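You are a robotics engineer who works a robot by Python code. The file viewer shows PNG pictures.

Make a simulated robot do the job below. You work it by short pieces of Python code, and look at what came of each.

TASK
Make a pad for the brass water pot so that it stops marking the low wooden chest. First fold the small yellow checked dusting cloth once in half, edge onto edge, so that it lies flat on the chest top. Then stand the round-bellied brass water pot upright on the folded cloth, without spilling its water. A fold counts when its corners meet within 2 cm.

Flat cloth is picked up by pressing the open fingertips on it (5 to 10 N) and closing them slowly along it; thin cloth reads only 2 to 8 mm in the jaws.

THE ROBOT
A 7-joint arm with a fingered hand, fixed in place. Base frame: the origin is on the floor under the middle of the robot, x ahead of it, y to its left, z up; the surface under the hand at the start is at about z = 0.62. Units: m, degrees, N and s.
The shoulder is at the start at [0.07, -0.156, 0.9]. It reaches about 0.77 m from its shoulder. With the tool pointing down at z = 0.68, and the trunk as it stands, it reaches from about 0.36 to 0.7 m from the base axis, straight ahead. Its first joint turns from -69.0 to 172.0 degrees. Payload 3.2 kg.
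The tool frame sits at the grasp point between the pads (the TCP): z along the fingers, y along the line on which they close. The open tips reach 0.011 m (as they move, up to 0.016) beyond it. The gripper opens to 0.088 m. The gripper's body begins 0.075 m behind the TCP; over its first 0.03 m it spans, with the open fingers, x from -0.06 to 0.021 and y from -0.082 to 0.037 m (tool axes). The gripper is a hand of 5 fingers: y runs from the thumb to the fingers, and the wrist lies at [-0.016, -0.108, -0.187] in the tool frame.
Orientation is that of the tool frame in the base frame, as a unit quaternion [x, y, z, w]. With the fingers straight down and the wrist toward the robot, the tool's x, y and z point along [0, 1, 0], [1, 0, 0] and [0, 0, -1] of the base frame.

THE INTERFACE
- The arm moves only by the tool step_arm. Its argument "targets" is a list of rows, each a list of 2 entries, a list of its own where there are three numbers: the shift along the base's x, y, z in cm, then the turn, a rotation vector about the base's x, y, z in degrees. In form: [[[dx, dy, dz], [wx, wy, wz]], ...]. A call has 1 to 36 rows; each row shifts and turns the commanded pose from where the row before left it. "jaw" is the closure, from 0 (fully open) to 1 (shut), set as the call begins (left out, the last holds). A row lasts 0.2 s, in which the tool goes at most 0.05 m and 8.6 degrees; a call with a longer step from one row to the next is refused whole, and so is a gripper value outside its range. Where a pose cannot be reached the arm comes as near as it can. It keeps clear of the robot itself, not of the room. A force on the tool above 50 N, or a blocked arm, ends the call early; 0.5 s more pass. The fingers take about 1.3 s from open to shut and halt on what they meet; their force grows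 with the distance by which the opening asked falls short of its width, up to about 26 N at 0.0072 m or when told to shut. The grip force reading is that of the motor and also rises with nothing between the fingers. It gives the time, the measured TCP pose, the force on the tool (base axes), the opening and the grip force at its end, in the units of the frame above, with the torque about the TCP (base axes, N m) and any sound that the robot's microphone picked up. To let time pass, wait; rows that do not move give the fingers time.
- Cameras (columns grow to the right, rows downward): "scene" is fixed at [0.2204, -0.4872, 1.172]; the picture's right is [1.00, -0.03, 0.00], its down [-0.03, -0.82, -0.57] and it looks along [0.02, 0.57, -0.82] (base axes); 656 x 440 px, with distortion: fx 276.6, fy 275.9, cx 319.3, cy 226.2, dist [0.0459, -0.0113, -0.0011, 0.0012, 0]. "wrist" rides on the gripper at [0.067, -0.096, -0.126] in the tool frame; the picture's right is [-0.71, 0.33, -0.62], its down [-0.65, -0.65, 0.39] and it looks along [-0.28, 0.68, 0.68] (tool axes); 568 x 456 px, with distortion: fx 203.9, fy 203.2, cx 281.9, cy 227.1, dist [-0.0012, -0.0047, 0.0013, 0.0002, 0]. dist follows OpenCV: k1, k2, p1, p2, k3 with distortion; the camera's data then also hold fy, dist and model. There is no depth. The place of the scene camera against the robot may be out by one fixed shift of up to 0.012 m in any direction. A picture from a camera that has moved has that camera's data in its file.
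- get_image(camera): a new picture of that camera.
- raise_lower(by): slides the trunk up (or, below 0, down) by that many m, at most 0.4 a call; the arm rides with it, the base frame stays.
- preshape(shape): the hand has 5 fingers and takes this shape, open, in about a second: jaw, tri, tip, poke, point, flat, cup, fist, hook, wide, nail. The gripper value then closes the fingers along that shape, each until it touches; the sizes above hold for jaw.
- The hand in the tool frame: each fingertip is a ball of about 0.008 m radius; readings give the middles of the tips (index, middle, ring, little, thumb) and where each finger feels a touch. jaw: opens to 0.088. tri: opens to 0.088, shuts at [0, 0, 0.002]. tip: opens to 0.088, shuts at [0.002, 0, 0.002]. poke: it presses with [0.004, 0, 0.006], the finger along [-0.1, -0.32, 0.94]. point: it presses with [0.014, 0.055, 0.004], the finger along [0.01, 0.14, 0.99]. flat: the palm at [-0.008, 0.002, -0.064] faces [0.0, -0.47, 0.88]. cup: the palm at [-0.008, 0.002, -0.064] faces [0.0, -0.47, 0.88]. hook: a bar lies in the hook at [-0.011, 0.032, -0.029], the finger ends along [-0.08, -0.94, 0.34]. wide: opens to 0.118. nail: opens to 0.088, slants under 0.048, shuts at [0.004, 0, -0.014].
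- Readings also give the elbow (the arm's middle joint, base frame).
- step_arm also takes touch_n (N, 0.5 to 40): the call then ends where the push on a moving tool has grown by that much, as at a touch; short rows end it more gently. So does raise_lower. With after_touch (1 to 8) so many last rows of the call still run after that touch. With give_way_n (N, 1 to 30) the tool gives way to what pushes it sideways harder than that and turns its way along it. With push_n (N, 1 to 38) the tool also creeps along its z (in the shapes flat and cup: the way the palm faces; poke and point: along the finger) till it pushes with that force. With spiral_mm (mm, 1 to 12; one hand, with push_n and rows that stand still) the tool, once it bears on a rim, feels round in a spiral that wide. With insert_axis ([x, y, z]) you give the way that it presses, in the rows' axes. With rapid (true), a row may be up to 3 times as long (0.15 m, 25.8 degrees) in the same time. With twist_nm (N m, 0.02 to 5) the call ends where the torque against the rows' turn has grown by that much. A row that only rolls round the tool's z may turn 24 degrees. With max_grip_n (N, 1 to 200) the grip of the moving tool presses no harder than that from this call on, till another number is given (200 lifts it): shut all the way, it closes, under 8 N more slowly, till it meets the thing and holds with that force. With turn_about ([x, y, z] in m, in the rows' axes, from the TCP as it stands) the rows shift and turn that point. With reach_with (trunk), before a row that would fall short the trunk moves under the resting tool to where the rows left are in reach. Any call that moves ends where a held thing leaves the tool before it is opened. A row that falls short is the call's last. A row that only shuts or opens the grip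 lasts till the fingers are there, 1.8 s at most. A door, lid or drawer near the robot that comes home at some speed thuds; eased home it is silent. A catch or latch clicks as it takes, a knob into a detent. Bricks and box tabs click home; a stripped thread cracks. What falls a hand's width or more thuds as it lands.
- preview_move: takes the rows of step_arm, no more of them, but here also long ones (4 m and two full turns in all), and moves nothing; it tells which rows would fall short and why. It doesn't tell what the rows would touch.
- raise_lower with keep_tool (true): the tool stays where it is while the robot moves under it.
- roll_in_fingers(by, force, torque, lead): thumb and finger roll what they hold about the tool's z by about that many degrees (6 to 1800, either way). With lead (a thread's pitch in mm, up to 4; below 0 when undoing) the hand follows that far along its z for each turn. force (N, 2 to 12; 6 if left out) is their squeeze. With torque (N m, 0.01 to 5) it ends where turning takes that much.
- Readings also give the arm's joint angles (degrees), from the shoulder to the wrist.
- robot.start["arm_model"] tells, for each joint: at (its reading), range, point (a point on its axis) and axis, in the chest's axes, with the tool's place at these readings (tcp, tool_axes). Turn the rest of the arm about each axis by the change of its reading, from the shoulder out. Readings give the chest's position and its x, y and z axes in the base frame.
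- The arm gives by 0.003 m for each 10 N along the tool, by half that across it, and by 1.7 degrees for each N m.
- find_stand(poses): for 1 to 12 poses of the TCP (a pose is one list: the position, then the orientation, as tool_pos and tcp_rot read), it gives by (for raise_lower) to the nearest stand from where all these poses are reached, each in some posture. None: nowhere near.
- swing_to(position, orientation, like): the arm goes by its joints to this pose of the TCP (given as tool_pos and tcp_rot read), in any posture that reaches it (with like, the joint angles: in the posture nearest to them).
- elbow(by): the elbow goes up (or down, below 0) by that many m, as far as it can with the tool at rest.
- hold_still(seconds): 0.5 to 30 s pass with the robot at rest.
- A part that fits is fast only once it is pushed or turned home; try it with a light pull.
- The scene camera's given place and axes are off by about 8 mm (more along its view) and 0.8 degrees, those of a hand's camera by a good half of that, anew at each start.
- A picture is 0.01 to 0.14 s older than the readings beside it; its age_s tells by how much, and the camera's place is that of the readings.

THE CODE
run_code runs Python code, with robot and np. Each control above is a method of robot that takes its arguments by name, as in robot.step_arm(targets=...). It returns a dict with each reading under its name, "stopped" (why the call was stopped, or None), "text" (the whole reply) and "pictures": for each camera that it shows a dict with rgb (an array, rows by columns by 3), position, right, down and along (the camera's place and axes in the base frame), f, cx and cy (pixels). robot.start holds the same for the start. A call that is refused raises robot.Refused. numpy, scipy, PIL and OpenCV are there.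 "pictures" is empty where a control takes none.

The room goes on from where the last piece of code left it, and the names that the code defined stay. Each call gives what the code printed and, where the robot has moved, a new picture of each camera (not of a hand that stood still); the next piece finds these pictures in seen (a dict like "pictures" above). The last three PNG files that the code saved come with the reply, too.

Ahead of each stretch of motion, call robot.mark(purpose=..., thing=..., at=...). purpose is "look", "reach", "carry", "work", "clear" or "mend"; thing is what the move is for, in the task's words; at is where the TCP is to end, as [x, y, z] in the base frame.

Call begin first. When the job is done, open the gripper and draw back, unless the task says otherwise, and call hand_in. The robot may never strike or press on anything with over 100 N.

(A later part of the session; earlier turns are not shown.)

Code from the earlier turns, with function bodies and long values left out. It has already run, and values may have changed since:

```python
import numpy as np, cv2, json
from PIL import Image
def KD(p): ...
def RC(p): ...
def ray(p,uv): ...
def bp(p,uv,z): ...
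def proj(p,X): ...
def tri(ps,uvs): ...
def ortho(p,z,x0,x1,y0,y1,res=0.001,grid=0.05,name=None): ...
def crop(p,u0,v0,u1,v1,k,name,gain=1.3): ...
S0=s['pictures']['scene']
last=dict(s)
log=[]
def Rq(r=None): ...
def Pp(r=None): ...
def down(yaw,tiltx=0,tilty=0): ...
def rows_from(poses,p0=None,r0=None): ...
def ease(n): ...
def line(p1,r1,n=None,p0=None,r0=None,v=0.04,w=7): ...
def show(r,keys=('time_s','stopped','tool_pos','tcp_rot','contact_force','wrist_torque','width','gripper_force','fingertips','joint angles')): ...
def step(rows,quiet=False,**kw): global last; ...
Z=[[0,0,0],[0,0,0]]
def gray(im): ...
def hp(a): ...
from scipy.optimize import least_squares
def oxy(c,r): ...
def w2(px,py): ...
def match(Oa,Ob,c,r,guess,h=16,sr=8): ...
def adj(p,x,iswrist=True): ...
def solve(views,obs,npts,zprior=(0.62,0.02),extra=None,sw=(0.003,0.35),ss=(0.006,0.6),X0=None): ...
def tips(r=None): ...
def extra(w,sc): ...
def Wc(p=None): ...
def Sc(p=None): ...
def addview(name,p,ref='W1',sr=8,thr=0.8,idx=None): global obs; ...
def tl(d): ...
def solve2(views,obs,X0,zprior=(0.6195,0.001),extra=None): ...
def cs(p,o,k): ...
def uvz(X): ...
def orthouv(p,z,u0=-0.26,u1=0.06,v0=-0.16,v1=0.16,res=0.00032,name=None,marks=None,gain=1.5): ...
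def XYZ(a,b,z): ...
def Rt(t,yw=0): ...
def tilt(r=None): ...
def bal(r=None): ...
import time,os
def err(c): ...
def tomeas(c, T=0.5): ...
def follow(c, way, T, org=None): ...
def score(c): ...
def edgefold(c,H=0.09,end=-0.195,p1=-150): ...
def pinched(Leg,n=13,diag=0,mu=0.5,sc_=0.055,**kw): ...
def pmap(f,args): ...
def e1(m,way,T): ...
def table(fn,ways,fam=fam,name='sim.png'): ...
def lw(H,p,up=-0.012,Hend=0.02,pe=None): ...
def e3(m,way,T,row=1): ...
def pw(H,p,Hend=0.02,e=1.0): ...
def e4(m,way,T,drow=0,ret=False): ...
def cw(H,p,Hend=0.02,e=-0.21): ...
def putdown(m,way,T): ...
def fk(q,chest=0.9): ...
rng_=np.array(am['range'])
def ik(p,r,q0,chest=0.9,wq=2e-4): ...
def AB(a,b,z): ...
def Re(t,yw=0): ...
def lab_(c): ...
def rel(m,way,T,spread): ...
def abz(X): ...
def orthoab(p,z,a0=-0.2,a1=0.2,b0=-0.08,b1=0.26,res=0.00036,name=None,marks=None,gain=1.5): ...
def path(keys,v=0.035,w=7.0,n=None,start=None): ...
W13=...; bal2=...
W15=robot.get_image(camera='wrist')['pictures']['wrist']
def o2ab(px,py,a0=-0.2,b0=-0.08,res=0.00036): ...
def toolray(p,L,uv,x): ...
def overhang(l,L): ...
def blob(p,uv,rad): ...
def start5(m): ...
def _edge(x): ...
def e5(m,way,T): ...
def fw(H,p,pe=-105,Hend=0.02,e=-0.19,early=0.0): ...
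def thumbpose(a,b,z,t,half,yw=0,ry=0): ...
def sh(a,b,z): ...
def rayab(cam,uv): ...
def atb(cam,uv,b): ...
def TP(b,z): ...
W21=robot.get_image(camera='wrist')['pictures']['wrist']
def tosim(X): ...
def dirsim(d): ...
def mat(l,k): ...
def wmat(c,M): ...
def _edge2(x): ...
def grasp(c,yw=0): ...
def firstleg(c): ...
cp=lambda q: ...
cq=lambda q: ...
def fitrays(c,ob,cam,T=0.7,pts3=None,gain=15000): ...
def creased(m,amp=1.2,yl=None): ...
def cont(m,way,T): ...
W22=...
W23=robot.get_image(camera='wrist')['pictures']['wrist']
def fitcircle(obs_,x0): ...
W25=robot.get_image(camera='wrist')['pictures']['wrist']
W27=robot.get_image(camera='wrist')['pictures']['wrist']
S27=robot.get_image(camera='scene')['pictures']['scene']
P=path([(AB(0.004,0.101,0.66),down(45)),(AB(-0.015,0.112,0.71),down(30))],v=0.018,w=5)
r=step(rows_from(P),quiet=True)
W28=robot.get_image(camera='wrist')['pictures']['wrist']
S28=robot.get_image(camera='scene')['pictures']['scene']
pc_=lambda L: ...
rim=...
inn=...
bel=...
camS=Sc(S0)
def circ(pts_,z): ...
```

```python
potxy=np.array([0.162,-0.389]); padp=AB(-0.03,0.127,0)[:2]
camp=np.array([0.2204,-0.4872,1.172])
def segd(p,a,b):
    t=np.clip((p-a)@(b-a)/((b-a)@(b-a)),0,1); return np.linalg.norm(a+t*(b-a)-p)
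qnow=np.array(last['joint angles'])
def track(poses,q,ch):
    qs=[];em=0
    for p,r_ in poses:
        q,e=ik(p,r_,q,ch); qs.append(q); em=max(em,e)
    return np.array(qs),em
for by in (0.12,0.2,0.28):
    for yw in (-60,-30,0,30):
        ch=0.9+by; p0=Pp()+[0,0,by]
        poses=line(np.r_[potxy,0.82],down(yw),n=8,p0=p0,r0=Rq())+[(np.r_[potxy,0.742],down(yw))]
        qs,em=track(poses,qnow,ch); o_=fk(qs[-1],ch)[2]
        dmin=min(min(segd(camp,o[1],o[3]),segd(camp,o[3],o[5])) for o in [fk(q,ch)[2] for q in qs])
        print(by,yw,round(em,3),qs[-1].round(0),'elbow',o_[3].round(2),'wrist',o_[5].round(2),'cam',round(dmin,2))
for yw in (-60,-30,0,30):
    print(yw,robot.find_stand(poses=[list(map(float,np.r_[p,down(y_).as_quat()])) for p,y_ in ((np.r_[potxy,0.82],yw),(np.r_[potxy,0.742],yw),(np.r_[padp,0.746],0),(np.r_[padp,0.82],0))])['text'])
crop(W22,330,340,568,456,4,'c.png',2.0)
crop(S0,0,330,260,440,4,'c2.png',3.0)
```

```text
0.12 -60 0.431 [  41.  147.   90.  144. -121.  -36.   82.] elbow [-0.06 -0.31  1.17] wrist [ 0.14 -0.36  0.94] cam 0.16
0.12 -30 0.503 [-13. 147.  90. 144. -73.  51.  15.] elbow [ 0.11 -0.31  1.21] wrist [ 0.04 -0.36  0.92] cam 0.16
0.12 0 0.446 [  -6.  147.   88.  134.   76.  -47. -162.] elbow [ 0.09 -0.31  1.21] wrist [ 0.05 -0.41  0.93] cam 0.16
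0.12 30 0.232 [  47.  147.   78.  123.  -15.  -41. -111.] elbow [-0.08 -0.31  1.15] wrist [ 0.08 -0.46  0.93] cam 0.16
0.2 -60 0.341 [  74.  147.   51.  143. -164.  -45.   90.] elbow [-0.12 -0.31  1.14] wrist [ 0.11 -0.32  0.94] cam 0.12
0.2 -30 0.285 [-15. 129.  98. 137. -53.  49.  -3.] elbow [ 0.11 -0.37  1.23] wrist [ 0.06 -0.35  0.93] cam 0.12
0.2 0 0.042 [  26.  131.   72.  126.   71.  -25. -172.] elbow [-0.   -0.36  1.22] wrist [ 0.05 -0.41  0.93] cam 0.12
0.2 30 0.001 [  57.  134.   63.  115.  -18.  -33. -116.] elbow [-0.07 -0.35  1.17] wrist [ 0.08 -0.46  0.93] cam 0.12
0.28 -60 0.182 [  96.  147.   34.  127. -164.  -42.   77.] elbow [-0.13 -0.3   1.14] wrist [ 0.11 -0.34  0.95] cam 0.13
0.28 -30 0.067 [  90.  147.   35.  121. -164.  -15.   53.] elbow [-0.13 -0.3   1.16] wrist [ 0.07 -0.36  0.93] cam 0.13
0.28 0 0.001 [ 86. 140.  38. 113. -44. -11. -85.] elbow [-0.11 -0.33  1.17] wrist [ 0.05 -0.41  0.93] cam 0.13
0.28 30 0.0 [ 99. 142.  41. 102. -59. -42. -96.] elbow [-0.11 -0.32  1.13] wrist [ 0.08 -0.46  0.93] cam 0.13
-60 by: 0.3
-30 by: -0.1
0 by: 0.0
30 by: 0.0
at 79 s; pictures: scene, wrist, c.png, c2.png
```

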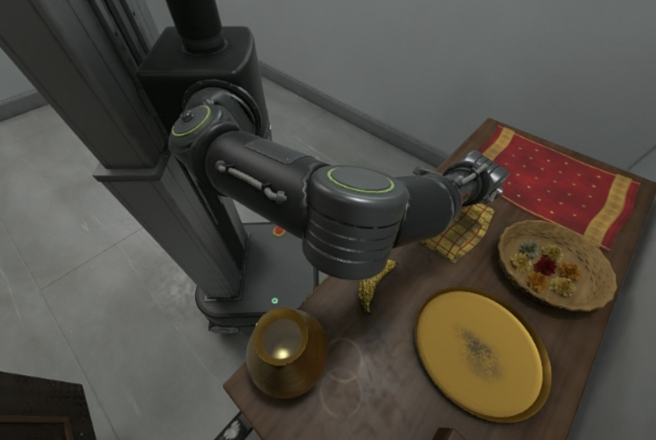

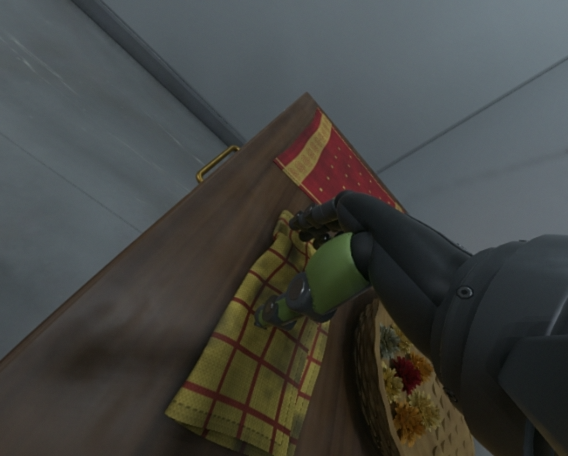

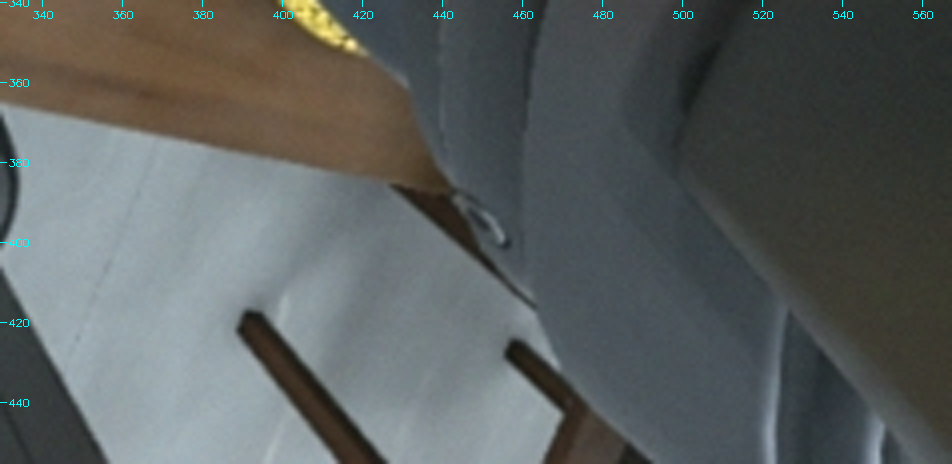

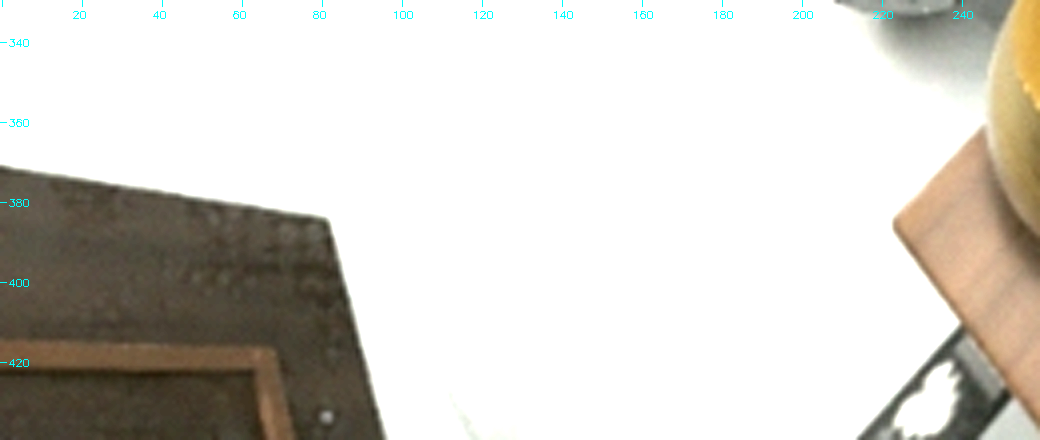

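```python
print('legs',bp(Wc(W22),[(392,419),(459,426)],0).round(2))
for z in (0.4,0.5,0.6,0.7,0.8): print(z,bp(camS,[(81,384),(0,371),(96,439)],z).round(2).tolist())
rs_=np.random.default_rng(0)
def allik(p,r_,ch,N=25):
    out=[]
    for _ in range(N):
        q0=rs_.uniform(rng_[:,0],rng_[:,1]); q,e=ik(p,r_,q0,ch,wq=1e-5)
        if e<2e-3: out.append(q)
    return out
t0=time.time()
for ch in (0.9,1.05,1.2):
    for yw in (0,30,60,90):
        sols=allik(np.r_[potxy,0.742],down(yw),ch,16)
        sols=sorted(sols,key=lambda q:-np.minimum(q-rng_[:,0],rng_[:,1]-q).min())
        for q in sols[:2]:
            o=fk(q,ch)[2]; print(ch,yw,q.round(0),'margin',np.minimum(q-rng_[:,0],rng_[:,1]-q).min().round(),'elbow',o[3].round(2),'wrist',o[5].round(2))
print(time.time()-t0)
```

```text
legs [[-0.89 -0.49  0.  ]
 [-1.35 -0.95  0.  ]]
0.4 [[-0.35, -0.39, 0.4], [-0.56, -0.35, 0.4], [-0.27, -0.5, 0.4]]
0.5 [[-0.28, -0.4, 0.5], [-0.46, -0.37, 0.5], [-0.21, -0.5, 0.5]]
0.6 [[-0.21, -0.42, 0.6], [-0.36, -0.39, 0.6], [-0.15, -0.49, 0.6]]
0.7 [[-0.13, -0.43, 0.7], [-0.26, -0.41, 0.7], [-0.08, -0.49, 0.7]]
0.8 [[-0.06, -0.44, 0.8], [-0.16, -0.42, 0.8], [-0.02, -0.49, 0.8]]
0.9 0 [ 160.    4.  -96.  139. -115.   67.   41.] margin 5.0 elbow [ 0.15 -0.2   1.13] wrist [ 0.05 -0.41  0.93]
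0.9 0 [122.   9. -97. 139. -93.  99.  33.] margin 5.0 elbow [ 0.27 -0.22  1.03] wrist [ 0.05 -0.41  0.93]
0.9 30 [ 143.   13.  -92.  126. -117.   89.   19.] margin 18.0 elbow [ 0.21 -0.24  1.09] wrist [ 0.08 -0.46  0.93]
0.9 30 [ -43.   23.  -87.  126.  -80. -113.  -52.] margin 2.0 elbow [-0.08 -0.28  0.74] wrist [ 0.08 -0.46  0.93]
0.9 60 [ 147.   15.  -85.  116. -134.   90.    7.] margin 23.0 elbow [ 0.2  -0.25  1.09] wrist [ 0.12 -0.49  0.93]
0.9 60 [ 150.   16.  -84.  116. -136.   88.    9.] margin 20.0 elbow [ 0.19 -0.25  1.1 ] wrist [ 0.12 -0.49  0.93]
0.9 90 [ 79. 136.  99. 111. 132. 103.  69.] margin 11.0 elbow [-0.09 -0.35  0.94] wrist [ 0.18 -0.5   0.93]
0.9 90 [ 153.   16.  -75.  111. -153.   87.   -3.] margin 11.0 elbow [ 0.18 -0.25  1.1 ] wrist [ 0.18 -0.5   0.93]
1.05 0 [128.  34. -71. 132. -77.  75.  13.] margin 12.0 elbow [ 0.23 -0.31  1.16] wrist [ 0.05 -0.41  0.93]
1.05 0 [141.  37. -76. 132. -83.  66.  11.] margin 12.0 elbow [ 0.19 -0.32  1.19] wrist [ 0.05 -0.41  0.93]
1.05 30 [ 93.  23. -66. 120. -76. 104.   5.] margin 11.0 elbow [ 0.29 -0.28  1.05] wrist [ 0.08 -0.46  0.93]
1.05 30 [  -7.  137.   94.  120. -129.   49.   16.] margin 10.0 elbow [ 0.09 -0.35  1.21] wrist [ 0.08 -0.46  0.93]
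1.05 60 [  29.  131.   88.  111.   -8.  -52. -137.] margin 16.0 elbow [ 0.   -0.36  1.18] wrist [ 0.12 -0.49  0.93]
1.05 60 [  41.  132.   83.  111.  -19.  -53. -129.] margin 15.0 elbow [-0.03 -0.36  1.16] wrist [ 0.12 -0.49  0.93]
1.05 90 [ 100.   19.  -65.  106. -111.   92.  -28.] margin 23.0 elbow [ 0.29 -0.26  1.08] wrist [ 0.18 -0.5   0.93]
1.05 90 [  58.  125.   82.  106.  -45.  -73. -130.] margin 22.0 elbow [-0.03 -0.37  1.11] wrist [ 0.18 -0.5   0.93]
1.2 0 [-23. 104. 107. 109. -81.  45.  -7.] margin 35.0 elbow [ 0.09 -0.4   1.23] wrist [ 0.05 -0.41  0.93]
1.2 0 [-28. 105. 111. 109. -80.  46.  -6.] margin 35.0 elbow [ 0.1  -0.4   1.23] wrist [ 0.05 -0.41  0.93]
1.2 30 [ 118.   68.  -43.   98. -102.   54.   -1.] margin 46.0 elbow [ 0.15 -0.39  1.22] wrist [ 0.08 -0.46  0.93]
1.2 30 [ 84.  44. -36.  98. -75.  78.  -1.] margin 37.0 elbow [ 0.23 -0.34  1.16] wrist [ 0.08 -0.46  0.93]
1.2 60 [  99.  120.   33.   89.  -45.  -51. -124.] margin 27.0 elbow [-0.04 -0.38  1.16] wrist [ 0.12 -0.49  0.93]
1.2 60 [  59.  103.   52.   89.   -7.  -43. -146.] margin 26.0 elbow [ 0.03 -0.4   1.2 ] wrist [ 0.12 -0.49  0.93]
1.2 90 [  85.   37.  -37.   83. -111.   73.  -20.] margin 42.0 elbow [ 0.26 -0.32  1.16] wrist [ 0.18 -0.5   0.93]
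1.2 90 [  78.   30.  -41.   83. -101.   80.  -22.] margin 35.0 elbow [ 0.27 -0.3   1.14] wrist [ 0.18 -0.5   0.93]
112.978276014328
at 79 s; pictures: none, as the robot has not moved
```

```python
lift=(AB(-0.02,0.10,0.76),down(45))
q1,e=ik(*lift,qnow,0.9); print(q1.round(0),e)
for yw in (40,55,70):
    hov=(np.r_[potxy+[0.0,0.0],0.83],down(yw))
    q2,e=ik(*hov,np.array([147,15,-85,116,-134,90,7.]),0.9); print('yaw',yw,q2.round(0),round(e,4))
    for t in np.linspace(0,1,6)[1:-1]:
        p,r_,o=fk(q1+(q2-q1)*t); print('  ',p.round(2),r_.apply([0,0,1]).round(2),o[3].round(2),round(min(segd(camp,o[3],o[5]),segd(camp,o[5],p)),2))
    qs,em=track([(np.r_[potxy,0.742],down(yw))],q2,0.9); print(' grasp',qs[-1].round(0),em.round(4))
    for ye in (yw,yw+30,yw-40):
        qs2,em=track(line(np.r_[padp,0.80],down(ye),n=8,p0=np.r_[potxy,0.80],r0=down(yw))+[(np.r_[padp,0.746],down(ye))],qs[-1],0.9); print(' carry',ye,qs2[3].round(0),qs2[-1].round(0),em.round(4),fk(qs2[-1])[2][3].round(2))
```

```text
[124.  57.  57. 101. -68. -46.  -9.] 3.232951087050092e-05
yaw 40 [ 149.    4.  -98.  117. -130.  101.   24.] 0.0
   [ 0.53 -0.14  0.64] [ 0.12 -0.15 -0.98] [ 0.23 -0.33  0.99] 0.24
   [ 0.48 -0.23  0.57] [ 0.19 -0.22 -0.96] [ 0.23 -0.3   1.02] 0.24
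   [ 0.39 -0.34  0.59] [ 0.15 -0.22 -0.97] [ 0.23 -0.28  1.05] 0.24
   [ 0.27 -0.41  0.69] [ 0.03 -0.15 -0.99] [ 0.22 -0.24  1.08] 0.23
 grasp [ 147.   14.  -90.  123. -125.   88.   16.] 0.0
 carry 40 [ 157.  -23.  -56.  130. -108.   79.   56.] [144. -21. -25. 100. -98.  54.  82.] 0.0002 [ 0.23 -0.08  1.08]
 carry 70 [ 146.  -23.  -61.  123. -108.   93.   43.] [129. -20. -37.  82. -99.  79.  65.] 0.0001 [ 0.27 -0.08  1.03]
 carry 0 [ 170.  -23.  -48.  137. -110.   62.   73.] [ 157.  -16.   -5.  111. -124.   16.  137.] 0.0707 [ 0.19 -0.09  1.11]
yaw 55 [ 150.    6.  -94.  113. -137.  103.   16.] 0.0
   [ 0.54 -0.14  0.64] [ 0.17 -0.16 -0.97] [ 0.23 -0.33  0.99] 0.24
   [ 0.5  -0.23  0.58] [ 0.28 -0.23 -0.93] [ 0.23 -0.3   1.02] 0.24
   [ 0.41 -0.33  0.6 ] [ 0.26 -0.21 -0.94] [ 0.23 -0.28  1.05] 0.24
   [ 0.29 -0.4   0.69] [ 0.11 -0.15 -0.98] [ 0.21 -0.25  1.08] 0.22
 grasp [ 147.   15.  -86.  118. -132.   89.    9.] 0.0
 carry 55 [ 146.  -23.  -61.  123. -108.   93.   43.] [136. -22. -32.  92. -97.  68.  73.] 0.0001 [ 0.25 -0.08  1.05]
 carry 85 [ 143.  -20.  -60.  116. -113.   98.   34.] [ 122.  -19.  -43.   71. -100.   90.   58.] 0.0001 [ 0.29 -0.09  1.01]
 carry 15 [ 161.  -23.  -54.  132. -109.   75.   60.] [ 154.  -18.  -12.  109. -104.   29.  105.] 0.0003 [ 0.2  -0.08  1.1 ]
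yaw 70 [ 150.    7.  -89.  109. -143.  104.    7.] 0.0
   [ 0.55 -0.14  0.65] [ 0.22 -0.18 -0.96] [ 0.23 -0.33  1.  ] 0.24
   [ 0.52 -0.22  0.6 ] [ 0.37 -0.24 -0.9 ] [ 0.23 -0.3   1.02] 0.24
   [ 0.43 -0.32  0.61] [ 0.36 -0.2  -0.91] [ 0.23 -0.28  1.05] 0.24
   [ 0.3  -0.39  0.69] [ 0.18 -0.14 -0.97] [ 0.21 -0.25  1.08] 0.22
 grasp [ 147.   15.  -82.  114. -139.   90.    2.] 0.0
 carry 70 [ 144.  -19.  -59.  116. -114.   97.   34.] [128. -22. -39.  82. -97.  81.  65.] 0.0001 [ 0.27 -0.08  1.03]
 carry 100 [ 143.  -16.  -57.  110. -121.  100.   26.] [ 118.  -14.  -40.   59. -107.   97.   52.] 0.0001 [ 0.3  -0.11  1.  ]
 carry 30 [ 149.  -23.  -60.  125. -108.   88.   47.] [148. -20. -20. 104. -99.  44.  89.] 0.0002 [ 0.22 -0.08  1.09]
at 79 s; pictures: none, as the robot has not moved
```

```python
robot.mark(purpose='reach',thing='brass water pot',at=[float(potxy[0]),float(potxy[1]),0.745])
P=path([(Pp()+[-0.004,-0.004,0.035],down(45)),(np.array([0.45,-0.165,0.85]),down(50))],v=0.035,w=5)
rows=rows_from(P); pv=robot.preview_move(targets=rows); print(pv['text'])
if pv['text'].startswith('every row'):
    r=step(rows,jaw=0.0)
    W29=robot.get_image(camera='wrist')['pictures']['wrist']
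    orthoab(Wc(W29),0.623,name='o1.png',b0=0.02,b1=0.24,a0=-0.17,a1=0.13,res=0.0003)
    S29=robot.get_image(camera='scene')['pictures']['scene'];crop(S29,400,180,510,280,9,'c2.png',1.6)
```

```text
every row is in reach
fingertips at the last pose, as now bent (base frame): [[0.472, -0.123, 0.85], [0.487, -0.134, 0.846], [0.501, -0.145, 0.85], [0.512, -0.16, 0.869], [0.418, -0.202, 0.847]]
stopped: None
time_s: 81.4
tool_pos: [0.4492, -0.1642, 0.8491]
tcp_rot: [0.342, 0.94, -0.001, 0.002]
contact_force: [-0.1, 1.1, -0.1]
wrist_torque: [-0.03, 0.01, -0.06]
width: 0.0881
gripper_force: 0.0
shape: jaw
fingertips: [[0.009, 0.0501, -0.001], [-0.0087, 0.0518, 0.0043], [-0.028, 0.0513, -0.0003], [-0.0452, 0.0452, -0.0201], [0.0006, -0.0518, 0.0028]]
joint angles: [139.4, 76.8, 60.9, 110.6, -62.8, -69.0, -17.6]
elbow: [0.1316, -0.3926, 0.9523]
joints allow a turn about the tool's z of: [220.0, -130.0]
trunk travel left (down, up): [-0.526, 0.314]
chest position: [0.0011, -0.0024, 0.9022]
chest axes: [[1.0, 0.0, -0.0004], [0.0, 1.0, 0.0016], [0.0004, -0.0016, 1.0]]
at 81 s; pictures: scene, wrist, o1.png, c2.png
```

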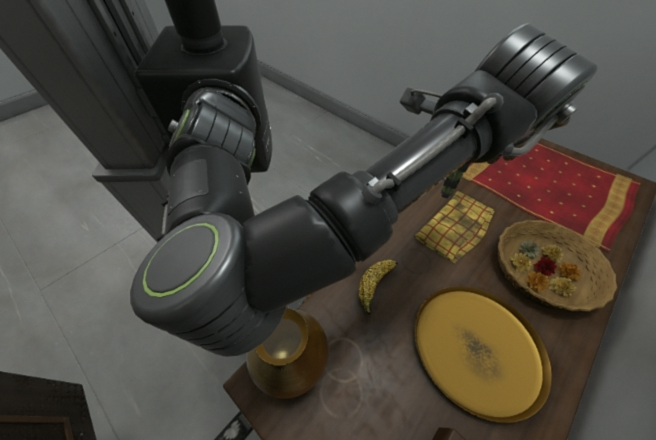

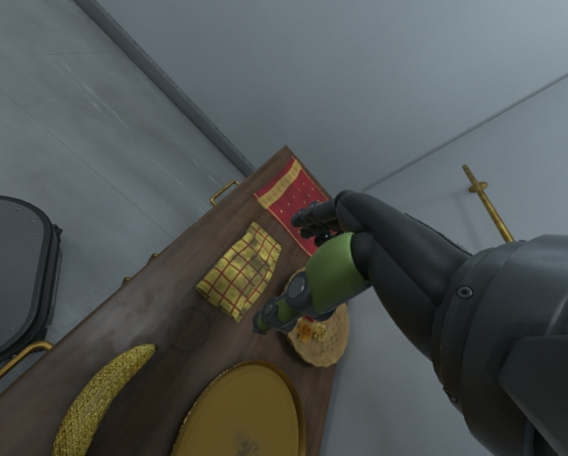

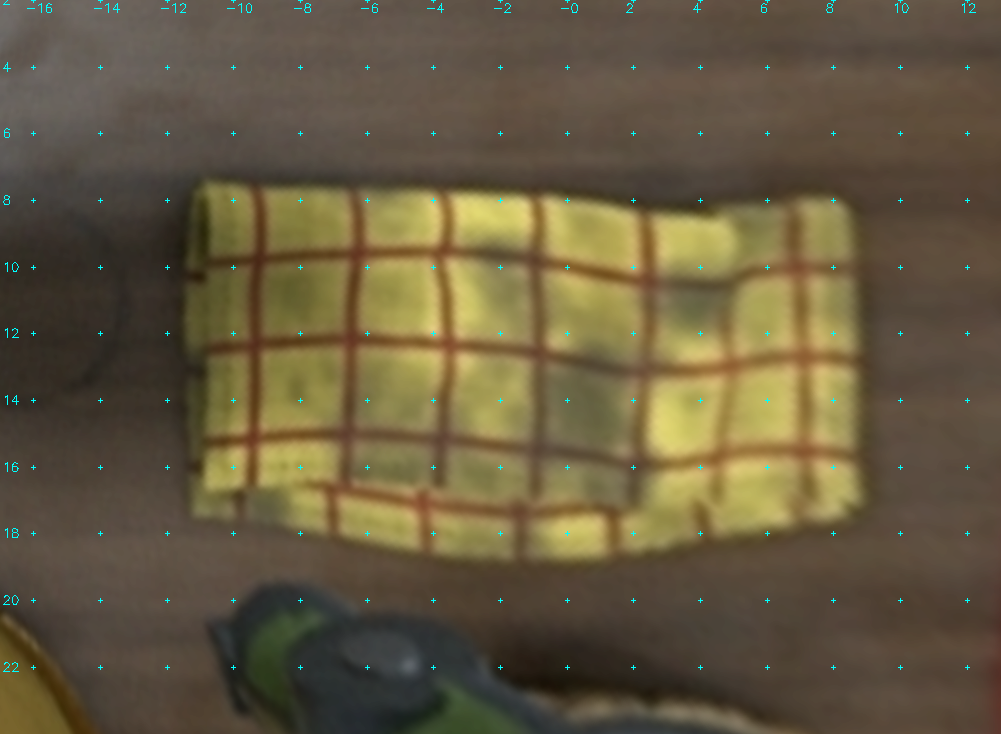

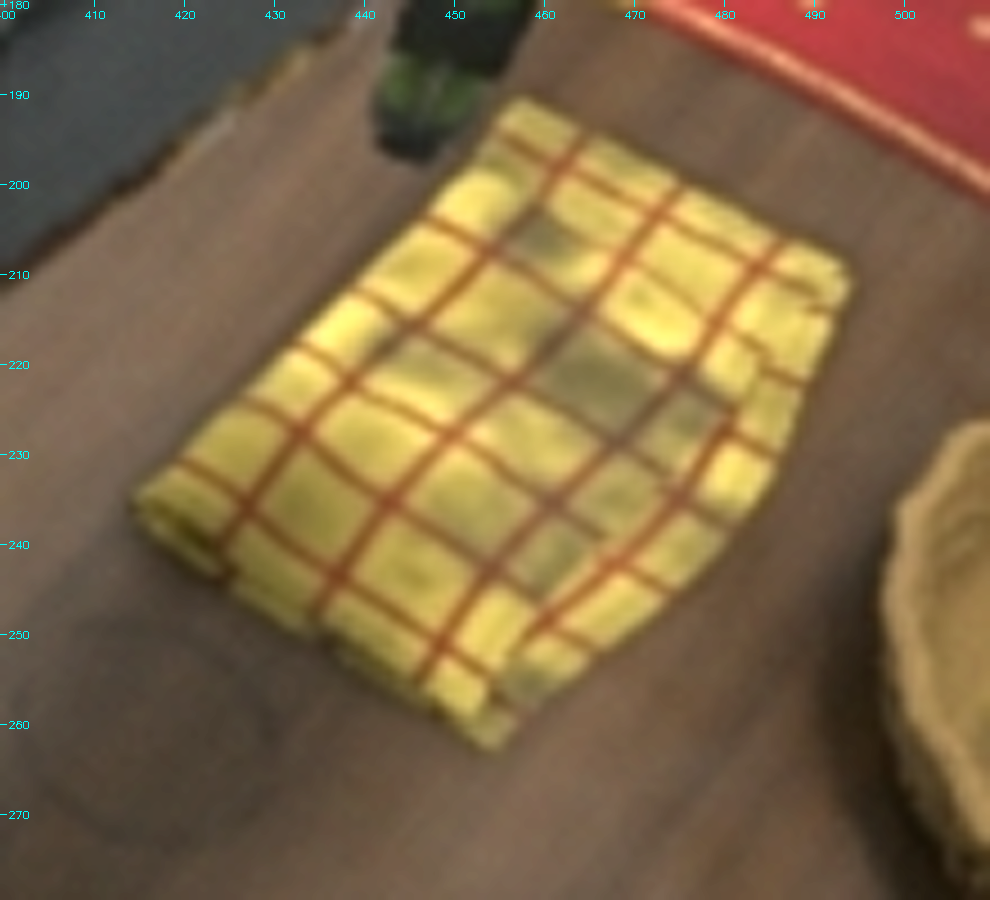

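```python
qnow=np.array(last['joint angles']); pn,rn=Pp(),Rq()
def ikel(p,r_,q0,el,ch=0.9,wt=0.3):
    def f(q):
        a,b,o=fk(q,ch); return np.r_[(a-p)*10,(b*r_.inv()).as_rotvec(),wt*0.1*(o[3]-el),1e-6*(q-q0)]
    so=least_squares(f,np.clip(q0,rng_[:,0]+.5,rng_[:,1]-.5),bounds=(rng_[:,0],rng_[:,1])); return so.x,np.linalg.norm(so.fun[:6])
q=qnow.copy(); seq=[]
for el in ([0.11,-0.37,1.03],[0.10,-0.31,1.1],[0.10,-0.24,1.14],[0.11,-0.17,1.15],[0.14,-0.10,1.14]):
    q,e=ikel(pn,rn,q,np.array(el)); o=fk(q)[2]; seq.append(q); print(q.round(0),round(e,4),o[3].round(3),round(min(segd(camp,o[3],o[5]),segd(camp,o[1],o[3])),2))
hovp=np.r_[potxy,0.83]
for q in seq[1:]:
    qs,em=track(line(hovp,down(55),n=10)+[(np.r_[potxy,0.742],down(55))],q,0.9); print(qs[4].round(0),qs[-2].round(0),qs[-1].round(0),round(em,4),fk(qs[-1])[2][3].round(2))
print(robot.preview_move(targets=rows_from([(hovp,down(55)),(np.r_[potxy,0.742],down(55))]))['text'])
q2,_=ik(np.r_[potxy,0.85],down(55),np.array([147,15,-85,116,-134,90,7.]))
for q1 in (qnow,seq[3]):
    print([ (fk(q1+(q2-q1)*t)[0].round(2).tolist()) for t in (0.25,0.5,0.75)])
```

```text
[170.  66.  24. 110. -48. -59. -26.] 0.0 [ 0.114 -0.377  1.007] 0.21
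[170.  66.  24. 110. -48. -59. -26.] 0.0001 [ 0.114 -0.377  1.007] 0.21
[170.  66.  24. 110. -48. -59. -26.] 0.0001 [ 0.114 -0.377  1.007] 0.21
[170.  66.  24. 110. -48. -59. -26.] 0.0001 [ 0.114 -0.377  1.007] 0.21
[170.  66.  24. 110. -48. -59. -26.] 0.0001 [ 0.114 -0.377  1.007] 0.21
[ 166.  121.   60.  124.  -71. -110.  -27.] [ 113.  138.  106.  113.  -54. -115.  -63.] [ 120.  147.   90.  117.  -66. -111.  -72.] 0.0171 [-0.1  -0.31  0.8 ]
[ 166.  121.   60.  124.  -71. -110.  -27.] [ 113.  138.  106.  113.  -54. -115.  -63.] [ 120.  147.   90.  117.  -66. -111.  -72.] 0.0171 [-0.1  -0.31  0.8 ]
[ 166.  121.   60.  124.  -71. -110.  -27.] [ 113.  138.  106.  113.  -54. -115.  -63.] [ 120.  147.   90.  117.  -66. -111.  -72.] 0.0171 [-0.1  -0.31  0.8 ]
[ 166.  121.   60.  124.  -71. -110.  -27.] [ 113.  138.  106.  113.  -54. -115.  -63.] [ 120.  147.   90.  117.  -66. -111.  -72.] 0.0171 [-0.1  -0.31  0.8 ]
would fall short: row 2 (row 2: joint 2, 6 at its end (1 is at the shoulder); short by 0.011 m and 0.0 degrees; another posture of the arm reaches the last pose; with reach_with the robot looks for a place from which the rows are in reach)
fingertips at the last pose, as now bent (base frame): [[0.184, -0.343, 0.744], [0.2, -0.352, 0.739], [0.215, -0.364, 0.744], [0.226, -0.377, 0.763], [0.133, -0.432, 0.74]]
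[[0.52, -0.18, 0.68], [0.47, -0.29, 0.6], [0.32, -0.39, 0.66]]
[[0.52, -0.29, 0.72], [0.47, -0.4, 0.68], [0.32, -0.44, 0.72]]
at 81 s; pictures: scene, wrist
```

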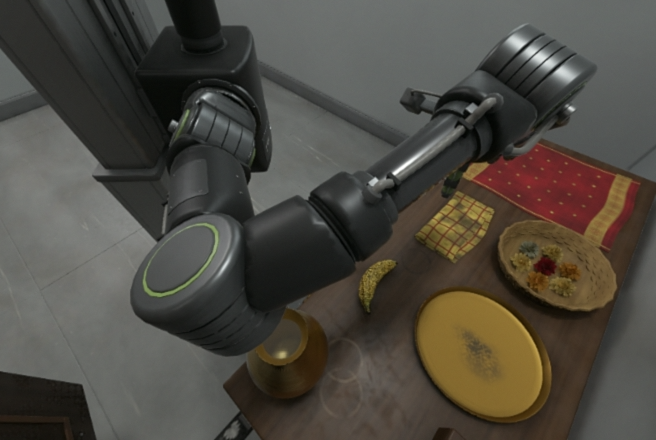

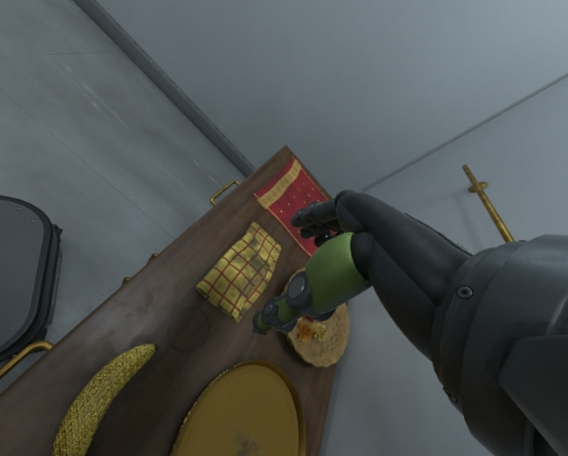

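```python
for z in (0,0.3,0.5,0.7):
    print(z,'wrist view',bp(Wc(W22),[(428,386),(462,415)],z).round(2).tolist(),'scene',bp(camS,[(81,384),(0,371),(96,439)],z).round(2).tolist())
def clear(qs,ch):
    return round(min(min(segd(camp,o[1],o[3]),segd(camp,o[3],o[5])) for o in [fk(q,ch)[2] for q in qs]),3)
def marg(qs): 
    m=np.minimum(qs-rng_[:,0],rng_[:,1]-qs).min(0); return m.round(0)
for by in (0.08,0.13,0.18,0.24):
    ch=0.902+by
    q=qnow
    for k in np.linspace(0,by,5)[1:]: q,_=ik(pn,rn,q,0.902+k)
    for yw in (20,45,70):
        qs,em=track(line(np.r_[potxy,0.82],down(yw),n=9)+[(np.r_[potxy,0.742],down(yw))],q,ch)
        qs2,em2=track([(np.r_[potxy,0.79],down(yw))]+line(np.r_[padp,0.79],down(yw),n=8,p0=np.r_[potxy,0.79],r0=down(yw))+[(np.r_[padp,0.746],down(yw))],qs[-1],ch)
        print(by,yw,round(max(em,em2),3),qs[-1].round(0),'el',fk(qs[-1],ch)[2][3].round(2),'clear',clear(qs,ch),clear(qs2,ch),'marg',marg(np.r_[qs,qs2]),'end',qs2[-1].round(0))
```

```text
0 wrist view [[-0.85, -0.78, 0.0], [-1.28, -0.99, 0.0]] scene [[-0.65, -0.34, 0.0], [-0.97, -0.28, 0.0], [-0.53, -0.5, 0.0]]
0.3 wrist view [[-0.33, -0.53, 0.3], [-0.6, -0.66, 0.3]] scene [[-0.43, -0.38, 0.3], [-0.66, -0.34, 0.3], [-0.34, -0.5, 0.3]]
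0.5 wrist view [[0.02, -0.35, 0.5], [-0.15, -0.44, 0.5]] scene [[-0.28, -0.4, 0.5], [-0.46, -0.37, 0.5], [-0.21, -0.5, 0.5]]
0.7 wrist view [[0.36, -0.18, 0.7], [0.3, -0.22, 0.7]] scene [[-0.13, -0.43, 0.7], [-0.26, -0.41, 0.7], [-0.08, -0.49, 0.7]]
0.08 20 0.332 [ -11.  147.   90.  123.   56.  -64. -157.] el [ 0.11 -0.31  1.17] clear 0.175 0.173 marg [24.  0. 57.  1. 51.  3.  7.] end [  86.   63.   86.  107. -113.  -50.   32.]
0.08 45 0.121 [  38.  147.   88.  119.  -11.  -54. -120.] el [-0.05 -0.31  1.13] clear 0.178 0.212 marg [36.  0. 50. 11. 76.  7. 52.] end [ 80.  62.  94.  97. -88. -49. -13.]
0.08 70 0.0 [ 118.  147.   75.  113.  -73. -105.  -94.] el [-0.1  -0.31  0.89] clear 0.166 0.197 marg [36.  0. 60. 17. 91.  0. 78.] end [101.  52.  65.  82. -48. -51. -58.]
0.13 20 0.25 [ -31.  144.  100.  126.   75.  -64. -170.] el [ 0.17 -0.32  1.19] clear 0.162 0.183 marg [35.  0.  0.  2. 78. 31.  2.] end [  40.   53.  133.  104.   51.   60. -159.]
0.13 45 0.093 [  55.  141.   77.  117.  -28.  -51. -111.] el [-0.08 -0.33  1.13] clear 0.178 0.169 marg [41.  0.  0. 11. 58. 30. 49.] end [  43.   53.  132.   94. -106.  -58.  -17.]
0.13 70 0.0 [ 115.  147.   67.  110.  -76.  -97. -100.] el [-0.1  -0.31  0.94] clear 0.167 0.163 marg [41.  0. 67. 16. 88.  6. 72.] end [ 98.  49.  60.  79. -44. -45. -65.]
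0.18 20 0.062 [  -0.  130.   89.  121.   59.  -42. -166.] el [ 0.07 -0.36  1.22] clear 0.154 0.173 marg [47.  0. 14.  6. 75. 51.  6.] end [  39.   53.  126.   99.   47.   52. -157.]
0.18 45 0.001 [  70.  137.   65.  112.  -40.  -49. -107.] el [-0.09 -0.34  1.13] clear 0.153 0.174 marg [47.  0. 45. 13. 70. 40. 65.] end [ 62.  56. 100.  89. -94. -41. -18.]
0.18 70 0.0 [ 113.  144.   59.  105.  -77.  -89. -106.] el [-0.1  -0.32  0.99] clear 0.153 0.141 marg [47.  2. 74. 18. 86. 18. 66.] end [ 92.  45.  58.  73. -38. -41. -72.]
0.24 20 0.001 [  77.  137.   49.  112.  -35.  -27. -101.] el [-0.1  -0.34  1.16] clear 0.125 0.146 marg [54.  0.  9. 11. 72. 63. 11.] end [  32.   46.  129.   91.   42.   46. -161.]
0.24 45 0.0 [  99.  141.   49.  104.  -63.  -56. -100.] el [-0.11 -0.33  1.1 ] clear 0.125 0.124 marg [54.  0. 82. 17. 80. 50. 72.] end [ 81.  48.  63.  81. -71. -21. -28.]
0.24 70 0.0 [ 110.  137.   47.   97.  -72.  -76. -113.] el [-0.08 -0.34  1.07] clear 0.124 0.119 marg [53.  6. 84. 22. 86. 32. 59.] end [ 83.  40.  58.  64. -31. -38. -82.]
at 81 s; pictures: none, as the robot has not moved
```

```python
mid=rng_.mean(1);half=(rng_[:,1]-rng_[:,0])/2
def ikm(p,r_,q0,ch):
    def f(q):
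        a,b,_=fk(q,ch); return np.r_[(a-p)*30,3*(b*r_.inv()).as_rotvec(),0.03*((q-mid)/half)**5]
    so=least_squares(f,np.clip(q0,rng_[:,0]+.5,rng_[:,1]-.5),bounds=(rng_[:,0],rng_[:,1]),max_nfev=60); return so.x,np.linalg.norm(so.fun[:6])
for by in (0.1,0.16,0.22):
    for yw in (60,80,100):
        ch=0.902+by; out=[]
        for z in (0.81,0.742):
            q,e=ikm(np.r_[potxy,z],down(yw),np.array([100,135,65,105,-70,-85,-105.]),ch); o=fk(q,ch)[2]
            out.append(f"{q.round(0)} e{e:.3f} el{o[3].round(2)} c{min(segd(camp,o[3],o[5]),segd(camp,o[1],o[3])):.2f}")
        print(by,yw,' | '.join(out))
```

```text
0.1 60 [ 82. 147.  90. 117. -49. -85. -94.] e0.010 el[-0.12 -0.31  1.03] c0.20 | [  45.  140.   87.  115.  -23.  -60. -122.] e0.000 el[-0.05 -0.34  1.12] c0.24
0.1 80 [  70.  139.   95.  113.  -44.  -89. -112.] e0.000 el[-0.09 -0.34  1.06] c0.19 | [  58.  134.   87.  111.  -40.  -75. -123.] e0.000 el[-0.06 -0.35  1.08] c0.24
0.1 100 [  60.  134.  101.  111.  -44.  -94. -127.] e0.000 el[-0.06 -0.35  1.08] c0.17 | [  60.  128.   90.  109.  -49.  -84. -131.] e0.000 el[-0.04 -0.37  1.07] c0.23
0.16 60 [  46.  141.   88.  115.  -24.  -62. -120.] e0.000 el[-0.06 -0.33  1.18] c0.19 | [  51.  131.   77.  110.  -28.  -54. -123.] e0.000 el[-0.04 -0.36  1.15] c0.23
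0.16 80 [  59.  135.   88.  111.  -40.  -76. -122.] e0.000 el[-0.06 -0.35  1.14] c0.18 | [  61.  126.   77.  106.  -42.  -68. -126.] e0.000 el[-0.04 -0.37  1.12] c0.22
0.16 100 [  60.  129.   91.  109.  -48.  -85. -131.] e0.000 el[-0.05 -0.37  1.13] c0.17 | [  68.  121.   76.  104.  -54.  -79. -133.] e0.000 el[-0.03 -0.38  1.1 ] c0.21
0.22 60 [  47.  132.   80.  111.  -24.  -54. -125.] e0.000 el[-0.04 -0.36  1.22] c0.19 | [  67.  124.   61.  102.  -35.  -51. -123.] e0.001 el[-0.04 -0.38  1.16] c0.23
0.22 80 [  60.  127.   78.  107.  -42.  -68. -126.] e0.000 el[-0.04 -0.37  1.18] c0.17 | [  78.  120.   59.   99.  -49.  -65. -127.] e0.000 el[-0.04 -0.38  1.13] c0.22
0.22 100 [  67.  122.   79.  105.  -53.  -79. -132.] e0.000 el[-0.03 -0.38  1.16] c0.16 | [  86.  116.   56.   97.  -60.  -76. -134.] e0.000 el[-0.02 -0.39  1.11] c0.21
at 81 s; pictures: none, as the robot has not moved
```

```python
r=robot.raise_lower(by=0.16,keep_tool=True); last=r; log.append(r); show(r)
P=path([(np.array([0.28,-0.31,0.845]),down(70)),(np.r_[potxy+[0.004,0.002],0.825],down(80))],v=0.04,w=5)
rows=rows_from(P)
print(robot.preview_move(targets=rows+rows_from([(np.r_[potxy,0.742],down(80)),(np.r_[potxy,0.80],down(80)),(np.r_[padp,0.80],down(60)),(np.r_[padp,0.745],down(60))],*P[-1]))['text'])
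ch=last['chest position'][2]
qs,em=track(P,np.array(last['joint angles']),ch); print(qs[-1].round(0),em,clear(qs,ch),[fk(q,ch)[2][3].round(2).tolist() for q in qs[::3]])
```

```text
stopped: None
time_s: 84.5
tool_pos: [0.4505, -0.1651, 0.8485]
tcp_rot: [0.342, 0.94, -0.001, 0.002]
contact_force: [0.1, -0.7, -0.3]
wrist_torque: [-0.01, -0.03, -0.01]
width: 0.0881
gripper_force: 0.0
shape: jaw
fingertips: [[0.009, 0.0501, -0.001], [-0.0087, 0.0518, 0.0043], [-0.028, 0.0513, -0.0003], [-0.0452, 0.0452, -0.0201], [0.0006, -0.0518, 0.0028]]
joint angles: [126.5, 81.6, 47.5, 117.2, -75.4, -47.1, -22.3]
elbow: [0.1279, -0.4007, 1.0757]
trunk travel left (down, up): [-0.686, 0.154]
chest position: [0.0009, 0.0002, 1.0572]
chest axes: [[1.0, 0.0, -0.0004], [0.0, 1.0, 0.0016], [0.0004, -0.0016, 1.0]]
every row is in reach
fingertips at the last pose, as now bent (base frame): [[0.554, -0.073, 0.746], [0.571, -0.08, 0.741], [0.586, -0.091, 0.746], [0.599, -0.103, 0.765], [0.511, -0.166, 0.742]]
[ 117.  142.   75.  112.  -72. -109.  -99.] 4.222545527100611e-05 0.15 [[0.12, -0.4, 1.07], [0.02, -0.39, 1.0], [-0.04, -0.36, 0.97], [-0.08, -0.33, 0.97]]
at 85 s; pictures: scene, wrist
```

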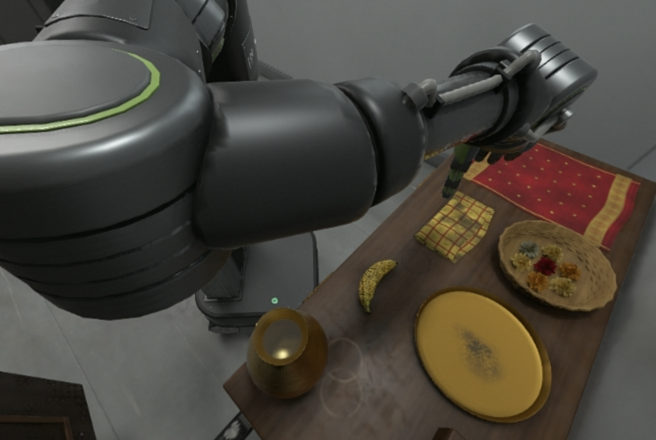

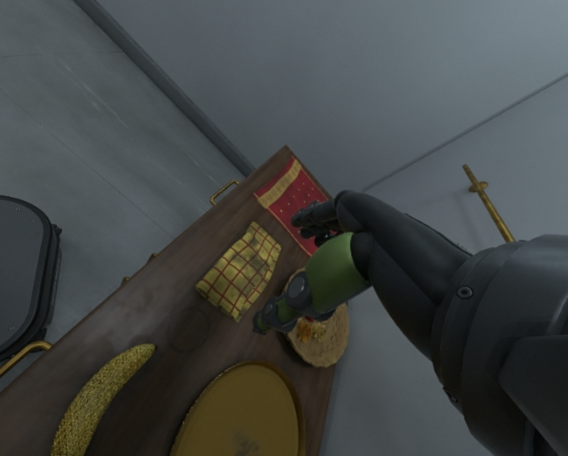

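```python
P=path([(np.array([0.29,-0.30,0.832]),down(70)),(np.r_[potxy+[0.003,0.002],0.822],down(80))],v=0.035,w=5)
r=step(rows_from(P),jaw=0.0)
W30=robot.get_image(camera='wrist')['pictures']['wrist'];L30=dict(last)
S30=robot.get_image(camera='scene')['pictures']['scene']
crop(W30,140,200,380,440,4.5,'c.png',1.8)
```

```text
stopped: None
time_s: 88.1
tool_pos: [0.1644, -0.387, 0.8224]
tcp_rot: [0.089, 0.996, 0.003, -0.001]
contact_force: [-0.7, 0.5, -0.2]
wrist_torque: [0.01, 0.01, 0.0]
width: 0.0881
gripper_force: 0.0
shape: jaw
fingertips: [[0.009, 0.0501, -0.001], [-0.0087, 0.0518, 0.0043], [-0.028, 0.0513, -0.0003], [-0.0452, 0.0452, -0.0201], [0.0006, -0.0518, 0.0028]]
joint angles: [96.9, 139.2, 79.2, 112.9, -61.4, -96.3, -104.4]
elbow: [-0.0981, -0.3376, 1.0311]
joints allow a turn about the tool's z of: [20.0, -100.0]
trunk travel left (down, up): [-0.686, 0.154]
chest position: [-0.0007, -0.0021, 1.0571]
chest axes: [[1.0, 0.0, 0.0007], [0.0, 1.0, 0.002], [-0.0007, -0.002, 1.0]]
at 88 s; pictures: scene, wrist, c.png
```

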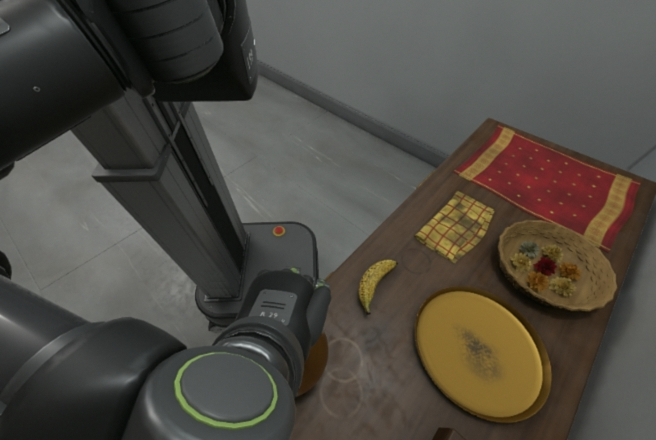

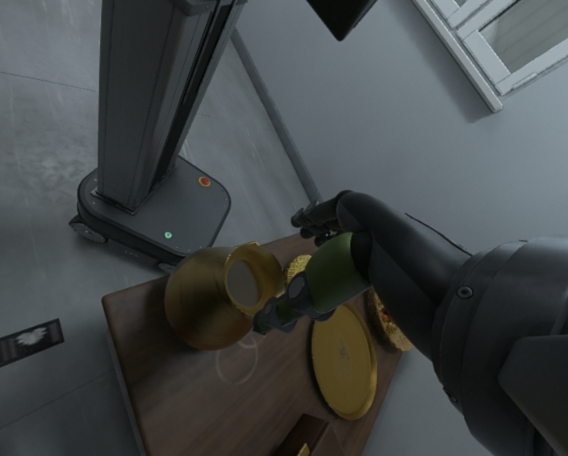

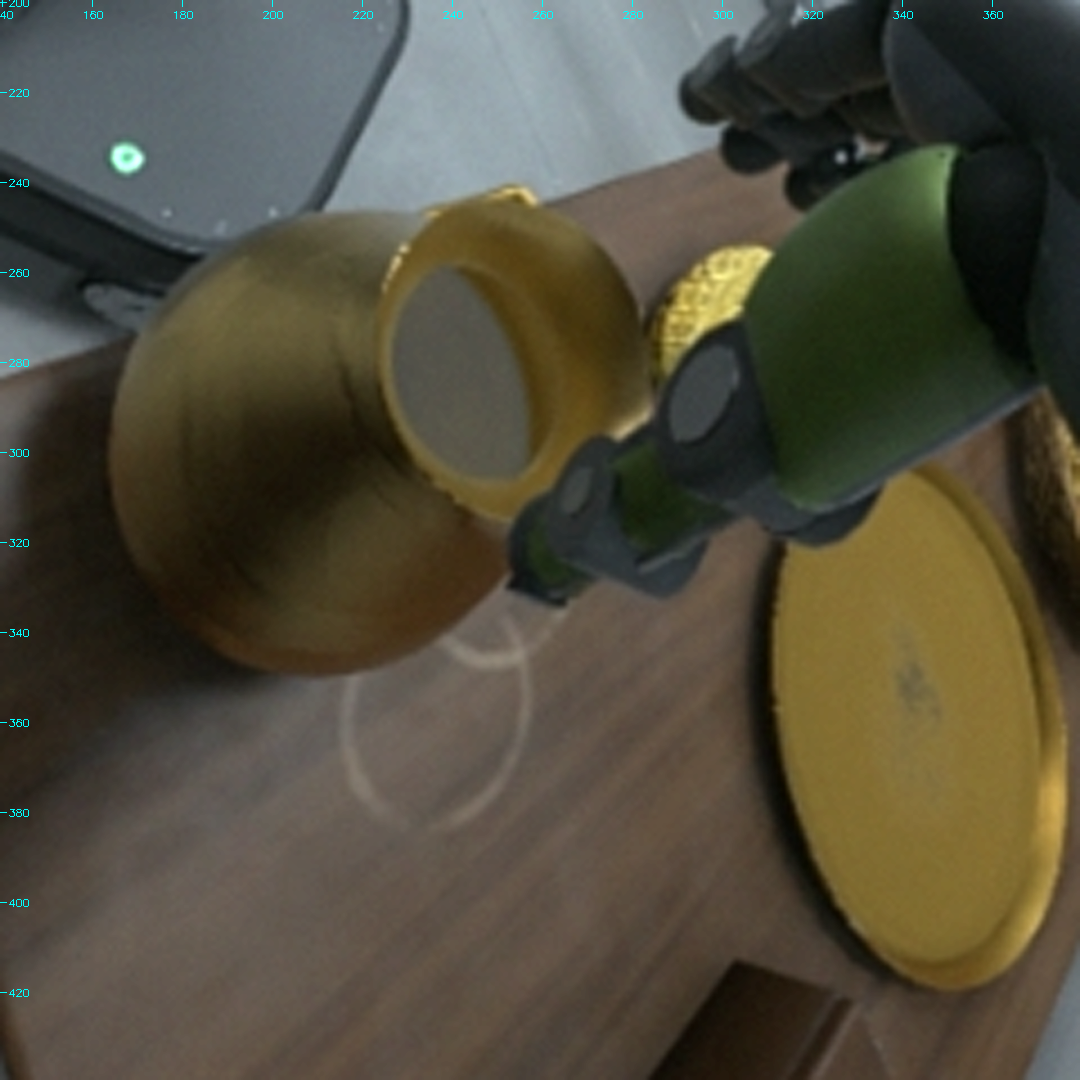

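```python
wq=lambda L:[cs(q,(140,200),4.5) for q in L]
cW=Wc(W30)
rimW=wq([(500,195),(445,212),(405,250),(383,310),(381,370),(398,435),(440,488),(490,518),(560,212),(605,255),(638,315),(650,380)])
x,e=fitcircle([(cW,rimW),(camS,rim)],[0.162,-0.389,0.765,0.038]); print('rim',x.round(4),round(e,4)); rimx=x
neckW=wq([(450,258),(415,275),(393,320),(393,380),(415,435),(460,472),(505,480),(548,445),(558,390),(540,325),(500,272)])
x,e=fitcircle([(cW,neckW),(camS,inn)],[0.162,-0.389,0.75,0.028]); print('neck',x.round(4),round(e,4))
watW=wq([(455,268),(490,305),(517,365),(529,420),(528,455)])
for z in (0.72,0.73,0.74): print('water at',z,np.linalg.norm(bp(cW,watW,z)[:,:2]-rimx[:2],axis=1).round(4))
belW=wq([(400,213),(310,213),(230,245),(160,310),(118,390),(110,470),(128,555),(175,625),(250,668),(330,675),(410,655),(480,605)])
# profile bound: for each height, the largest radius that stays inside both outlines
def bound(cam,pts_,z): return np.linalg.norm(bp(cam,pts_,z)[:,:2]-rimx[:2],axis=1).min()
for z in np.arange(0.62,0.76,0.01): print(round(z,2),round(bound(cW,belW,z),4),round(bound(camS,bel,z),4))
im=cv2.resize(W30['rgb'][200:380,140:320],None,fx=6,fy=6,interpolation=cv2.INTER_CUBIC);im=np.clip(im*2.0,0,255).astype(np.uint8)
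t=np.linspace(0,6.283,60)
for z,rr in ((rimx[2],rimx[3]),(0.619,0.035)):
    for q in proj(cW,np.c_[rimx[0]+rr*np.cos(t),rimx[1]+rr*np.sin(t),np.full(60,z)]): cv2.circle(im,(int((q[0]-140+.5)*6),int((q[1]-200+.5)*6)),2,(0,255,255),-1)
Image.fromarray(im).save('c.png')
print('chest corner',abz(bp(cW,[(102,298)],0.619)).round(4),abz(bp(camS,[(222.5,385)],0.619)).round(4))
```

```text
rim [ 0.1632 -0.3907  0.7765  0.0369] 0.0021
neck [ 0.1625 -0.3897  0.7541  0.0262] 0.0039
water at 0.72 [0.041  0.0374 0.0343 0.0359 0.0375]
water at 0.73 [0.0362 0.0313 0.0276 0.0299 0.0323]
water at 0.74 [0.0319 0.0255 0.0209 0.0241 0.0276]
0.62 0.0528 0.0625
0.63 0.0549 0.0634
0.64 0.057 0.0643
0.65 0.0591 0.0652
0.66 0.0611 0.0654
0.67 0.0632 0.0652
0.68 0.0639 0.0639
0.69 0.0622 0.0627
0.7 0.059 0.06
0.71 0.0562 0.057
0.72 0.0539 0.054
0.73 0.0507 0.0511
0.74 0.0478 0.0483
0.75 0.0456 0.0455
0.76 0.0442 0.0429
chest corner [[-0.5944 -0.0011  0.619 ]] [[-5.953e-01 -3.000e-04  6.190e-01]]
at 88 s; pictures: c.png
```

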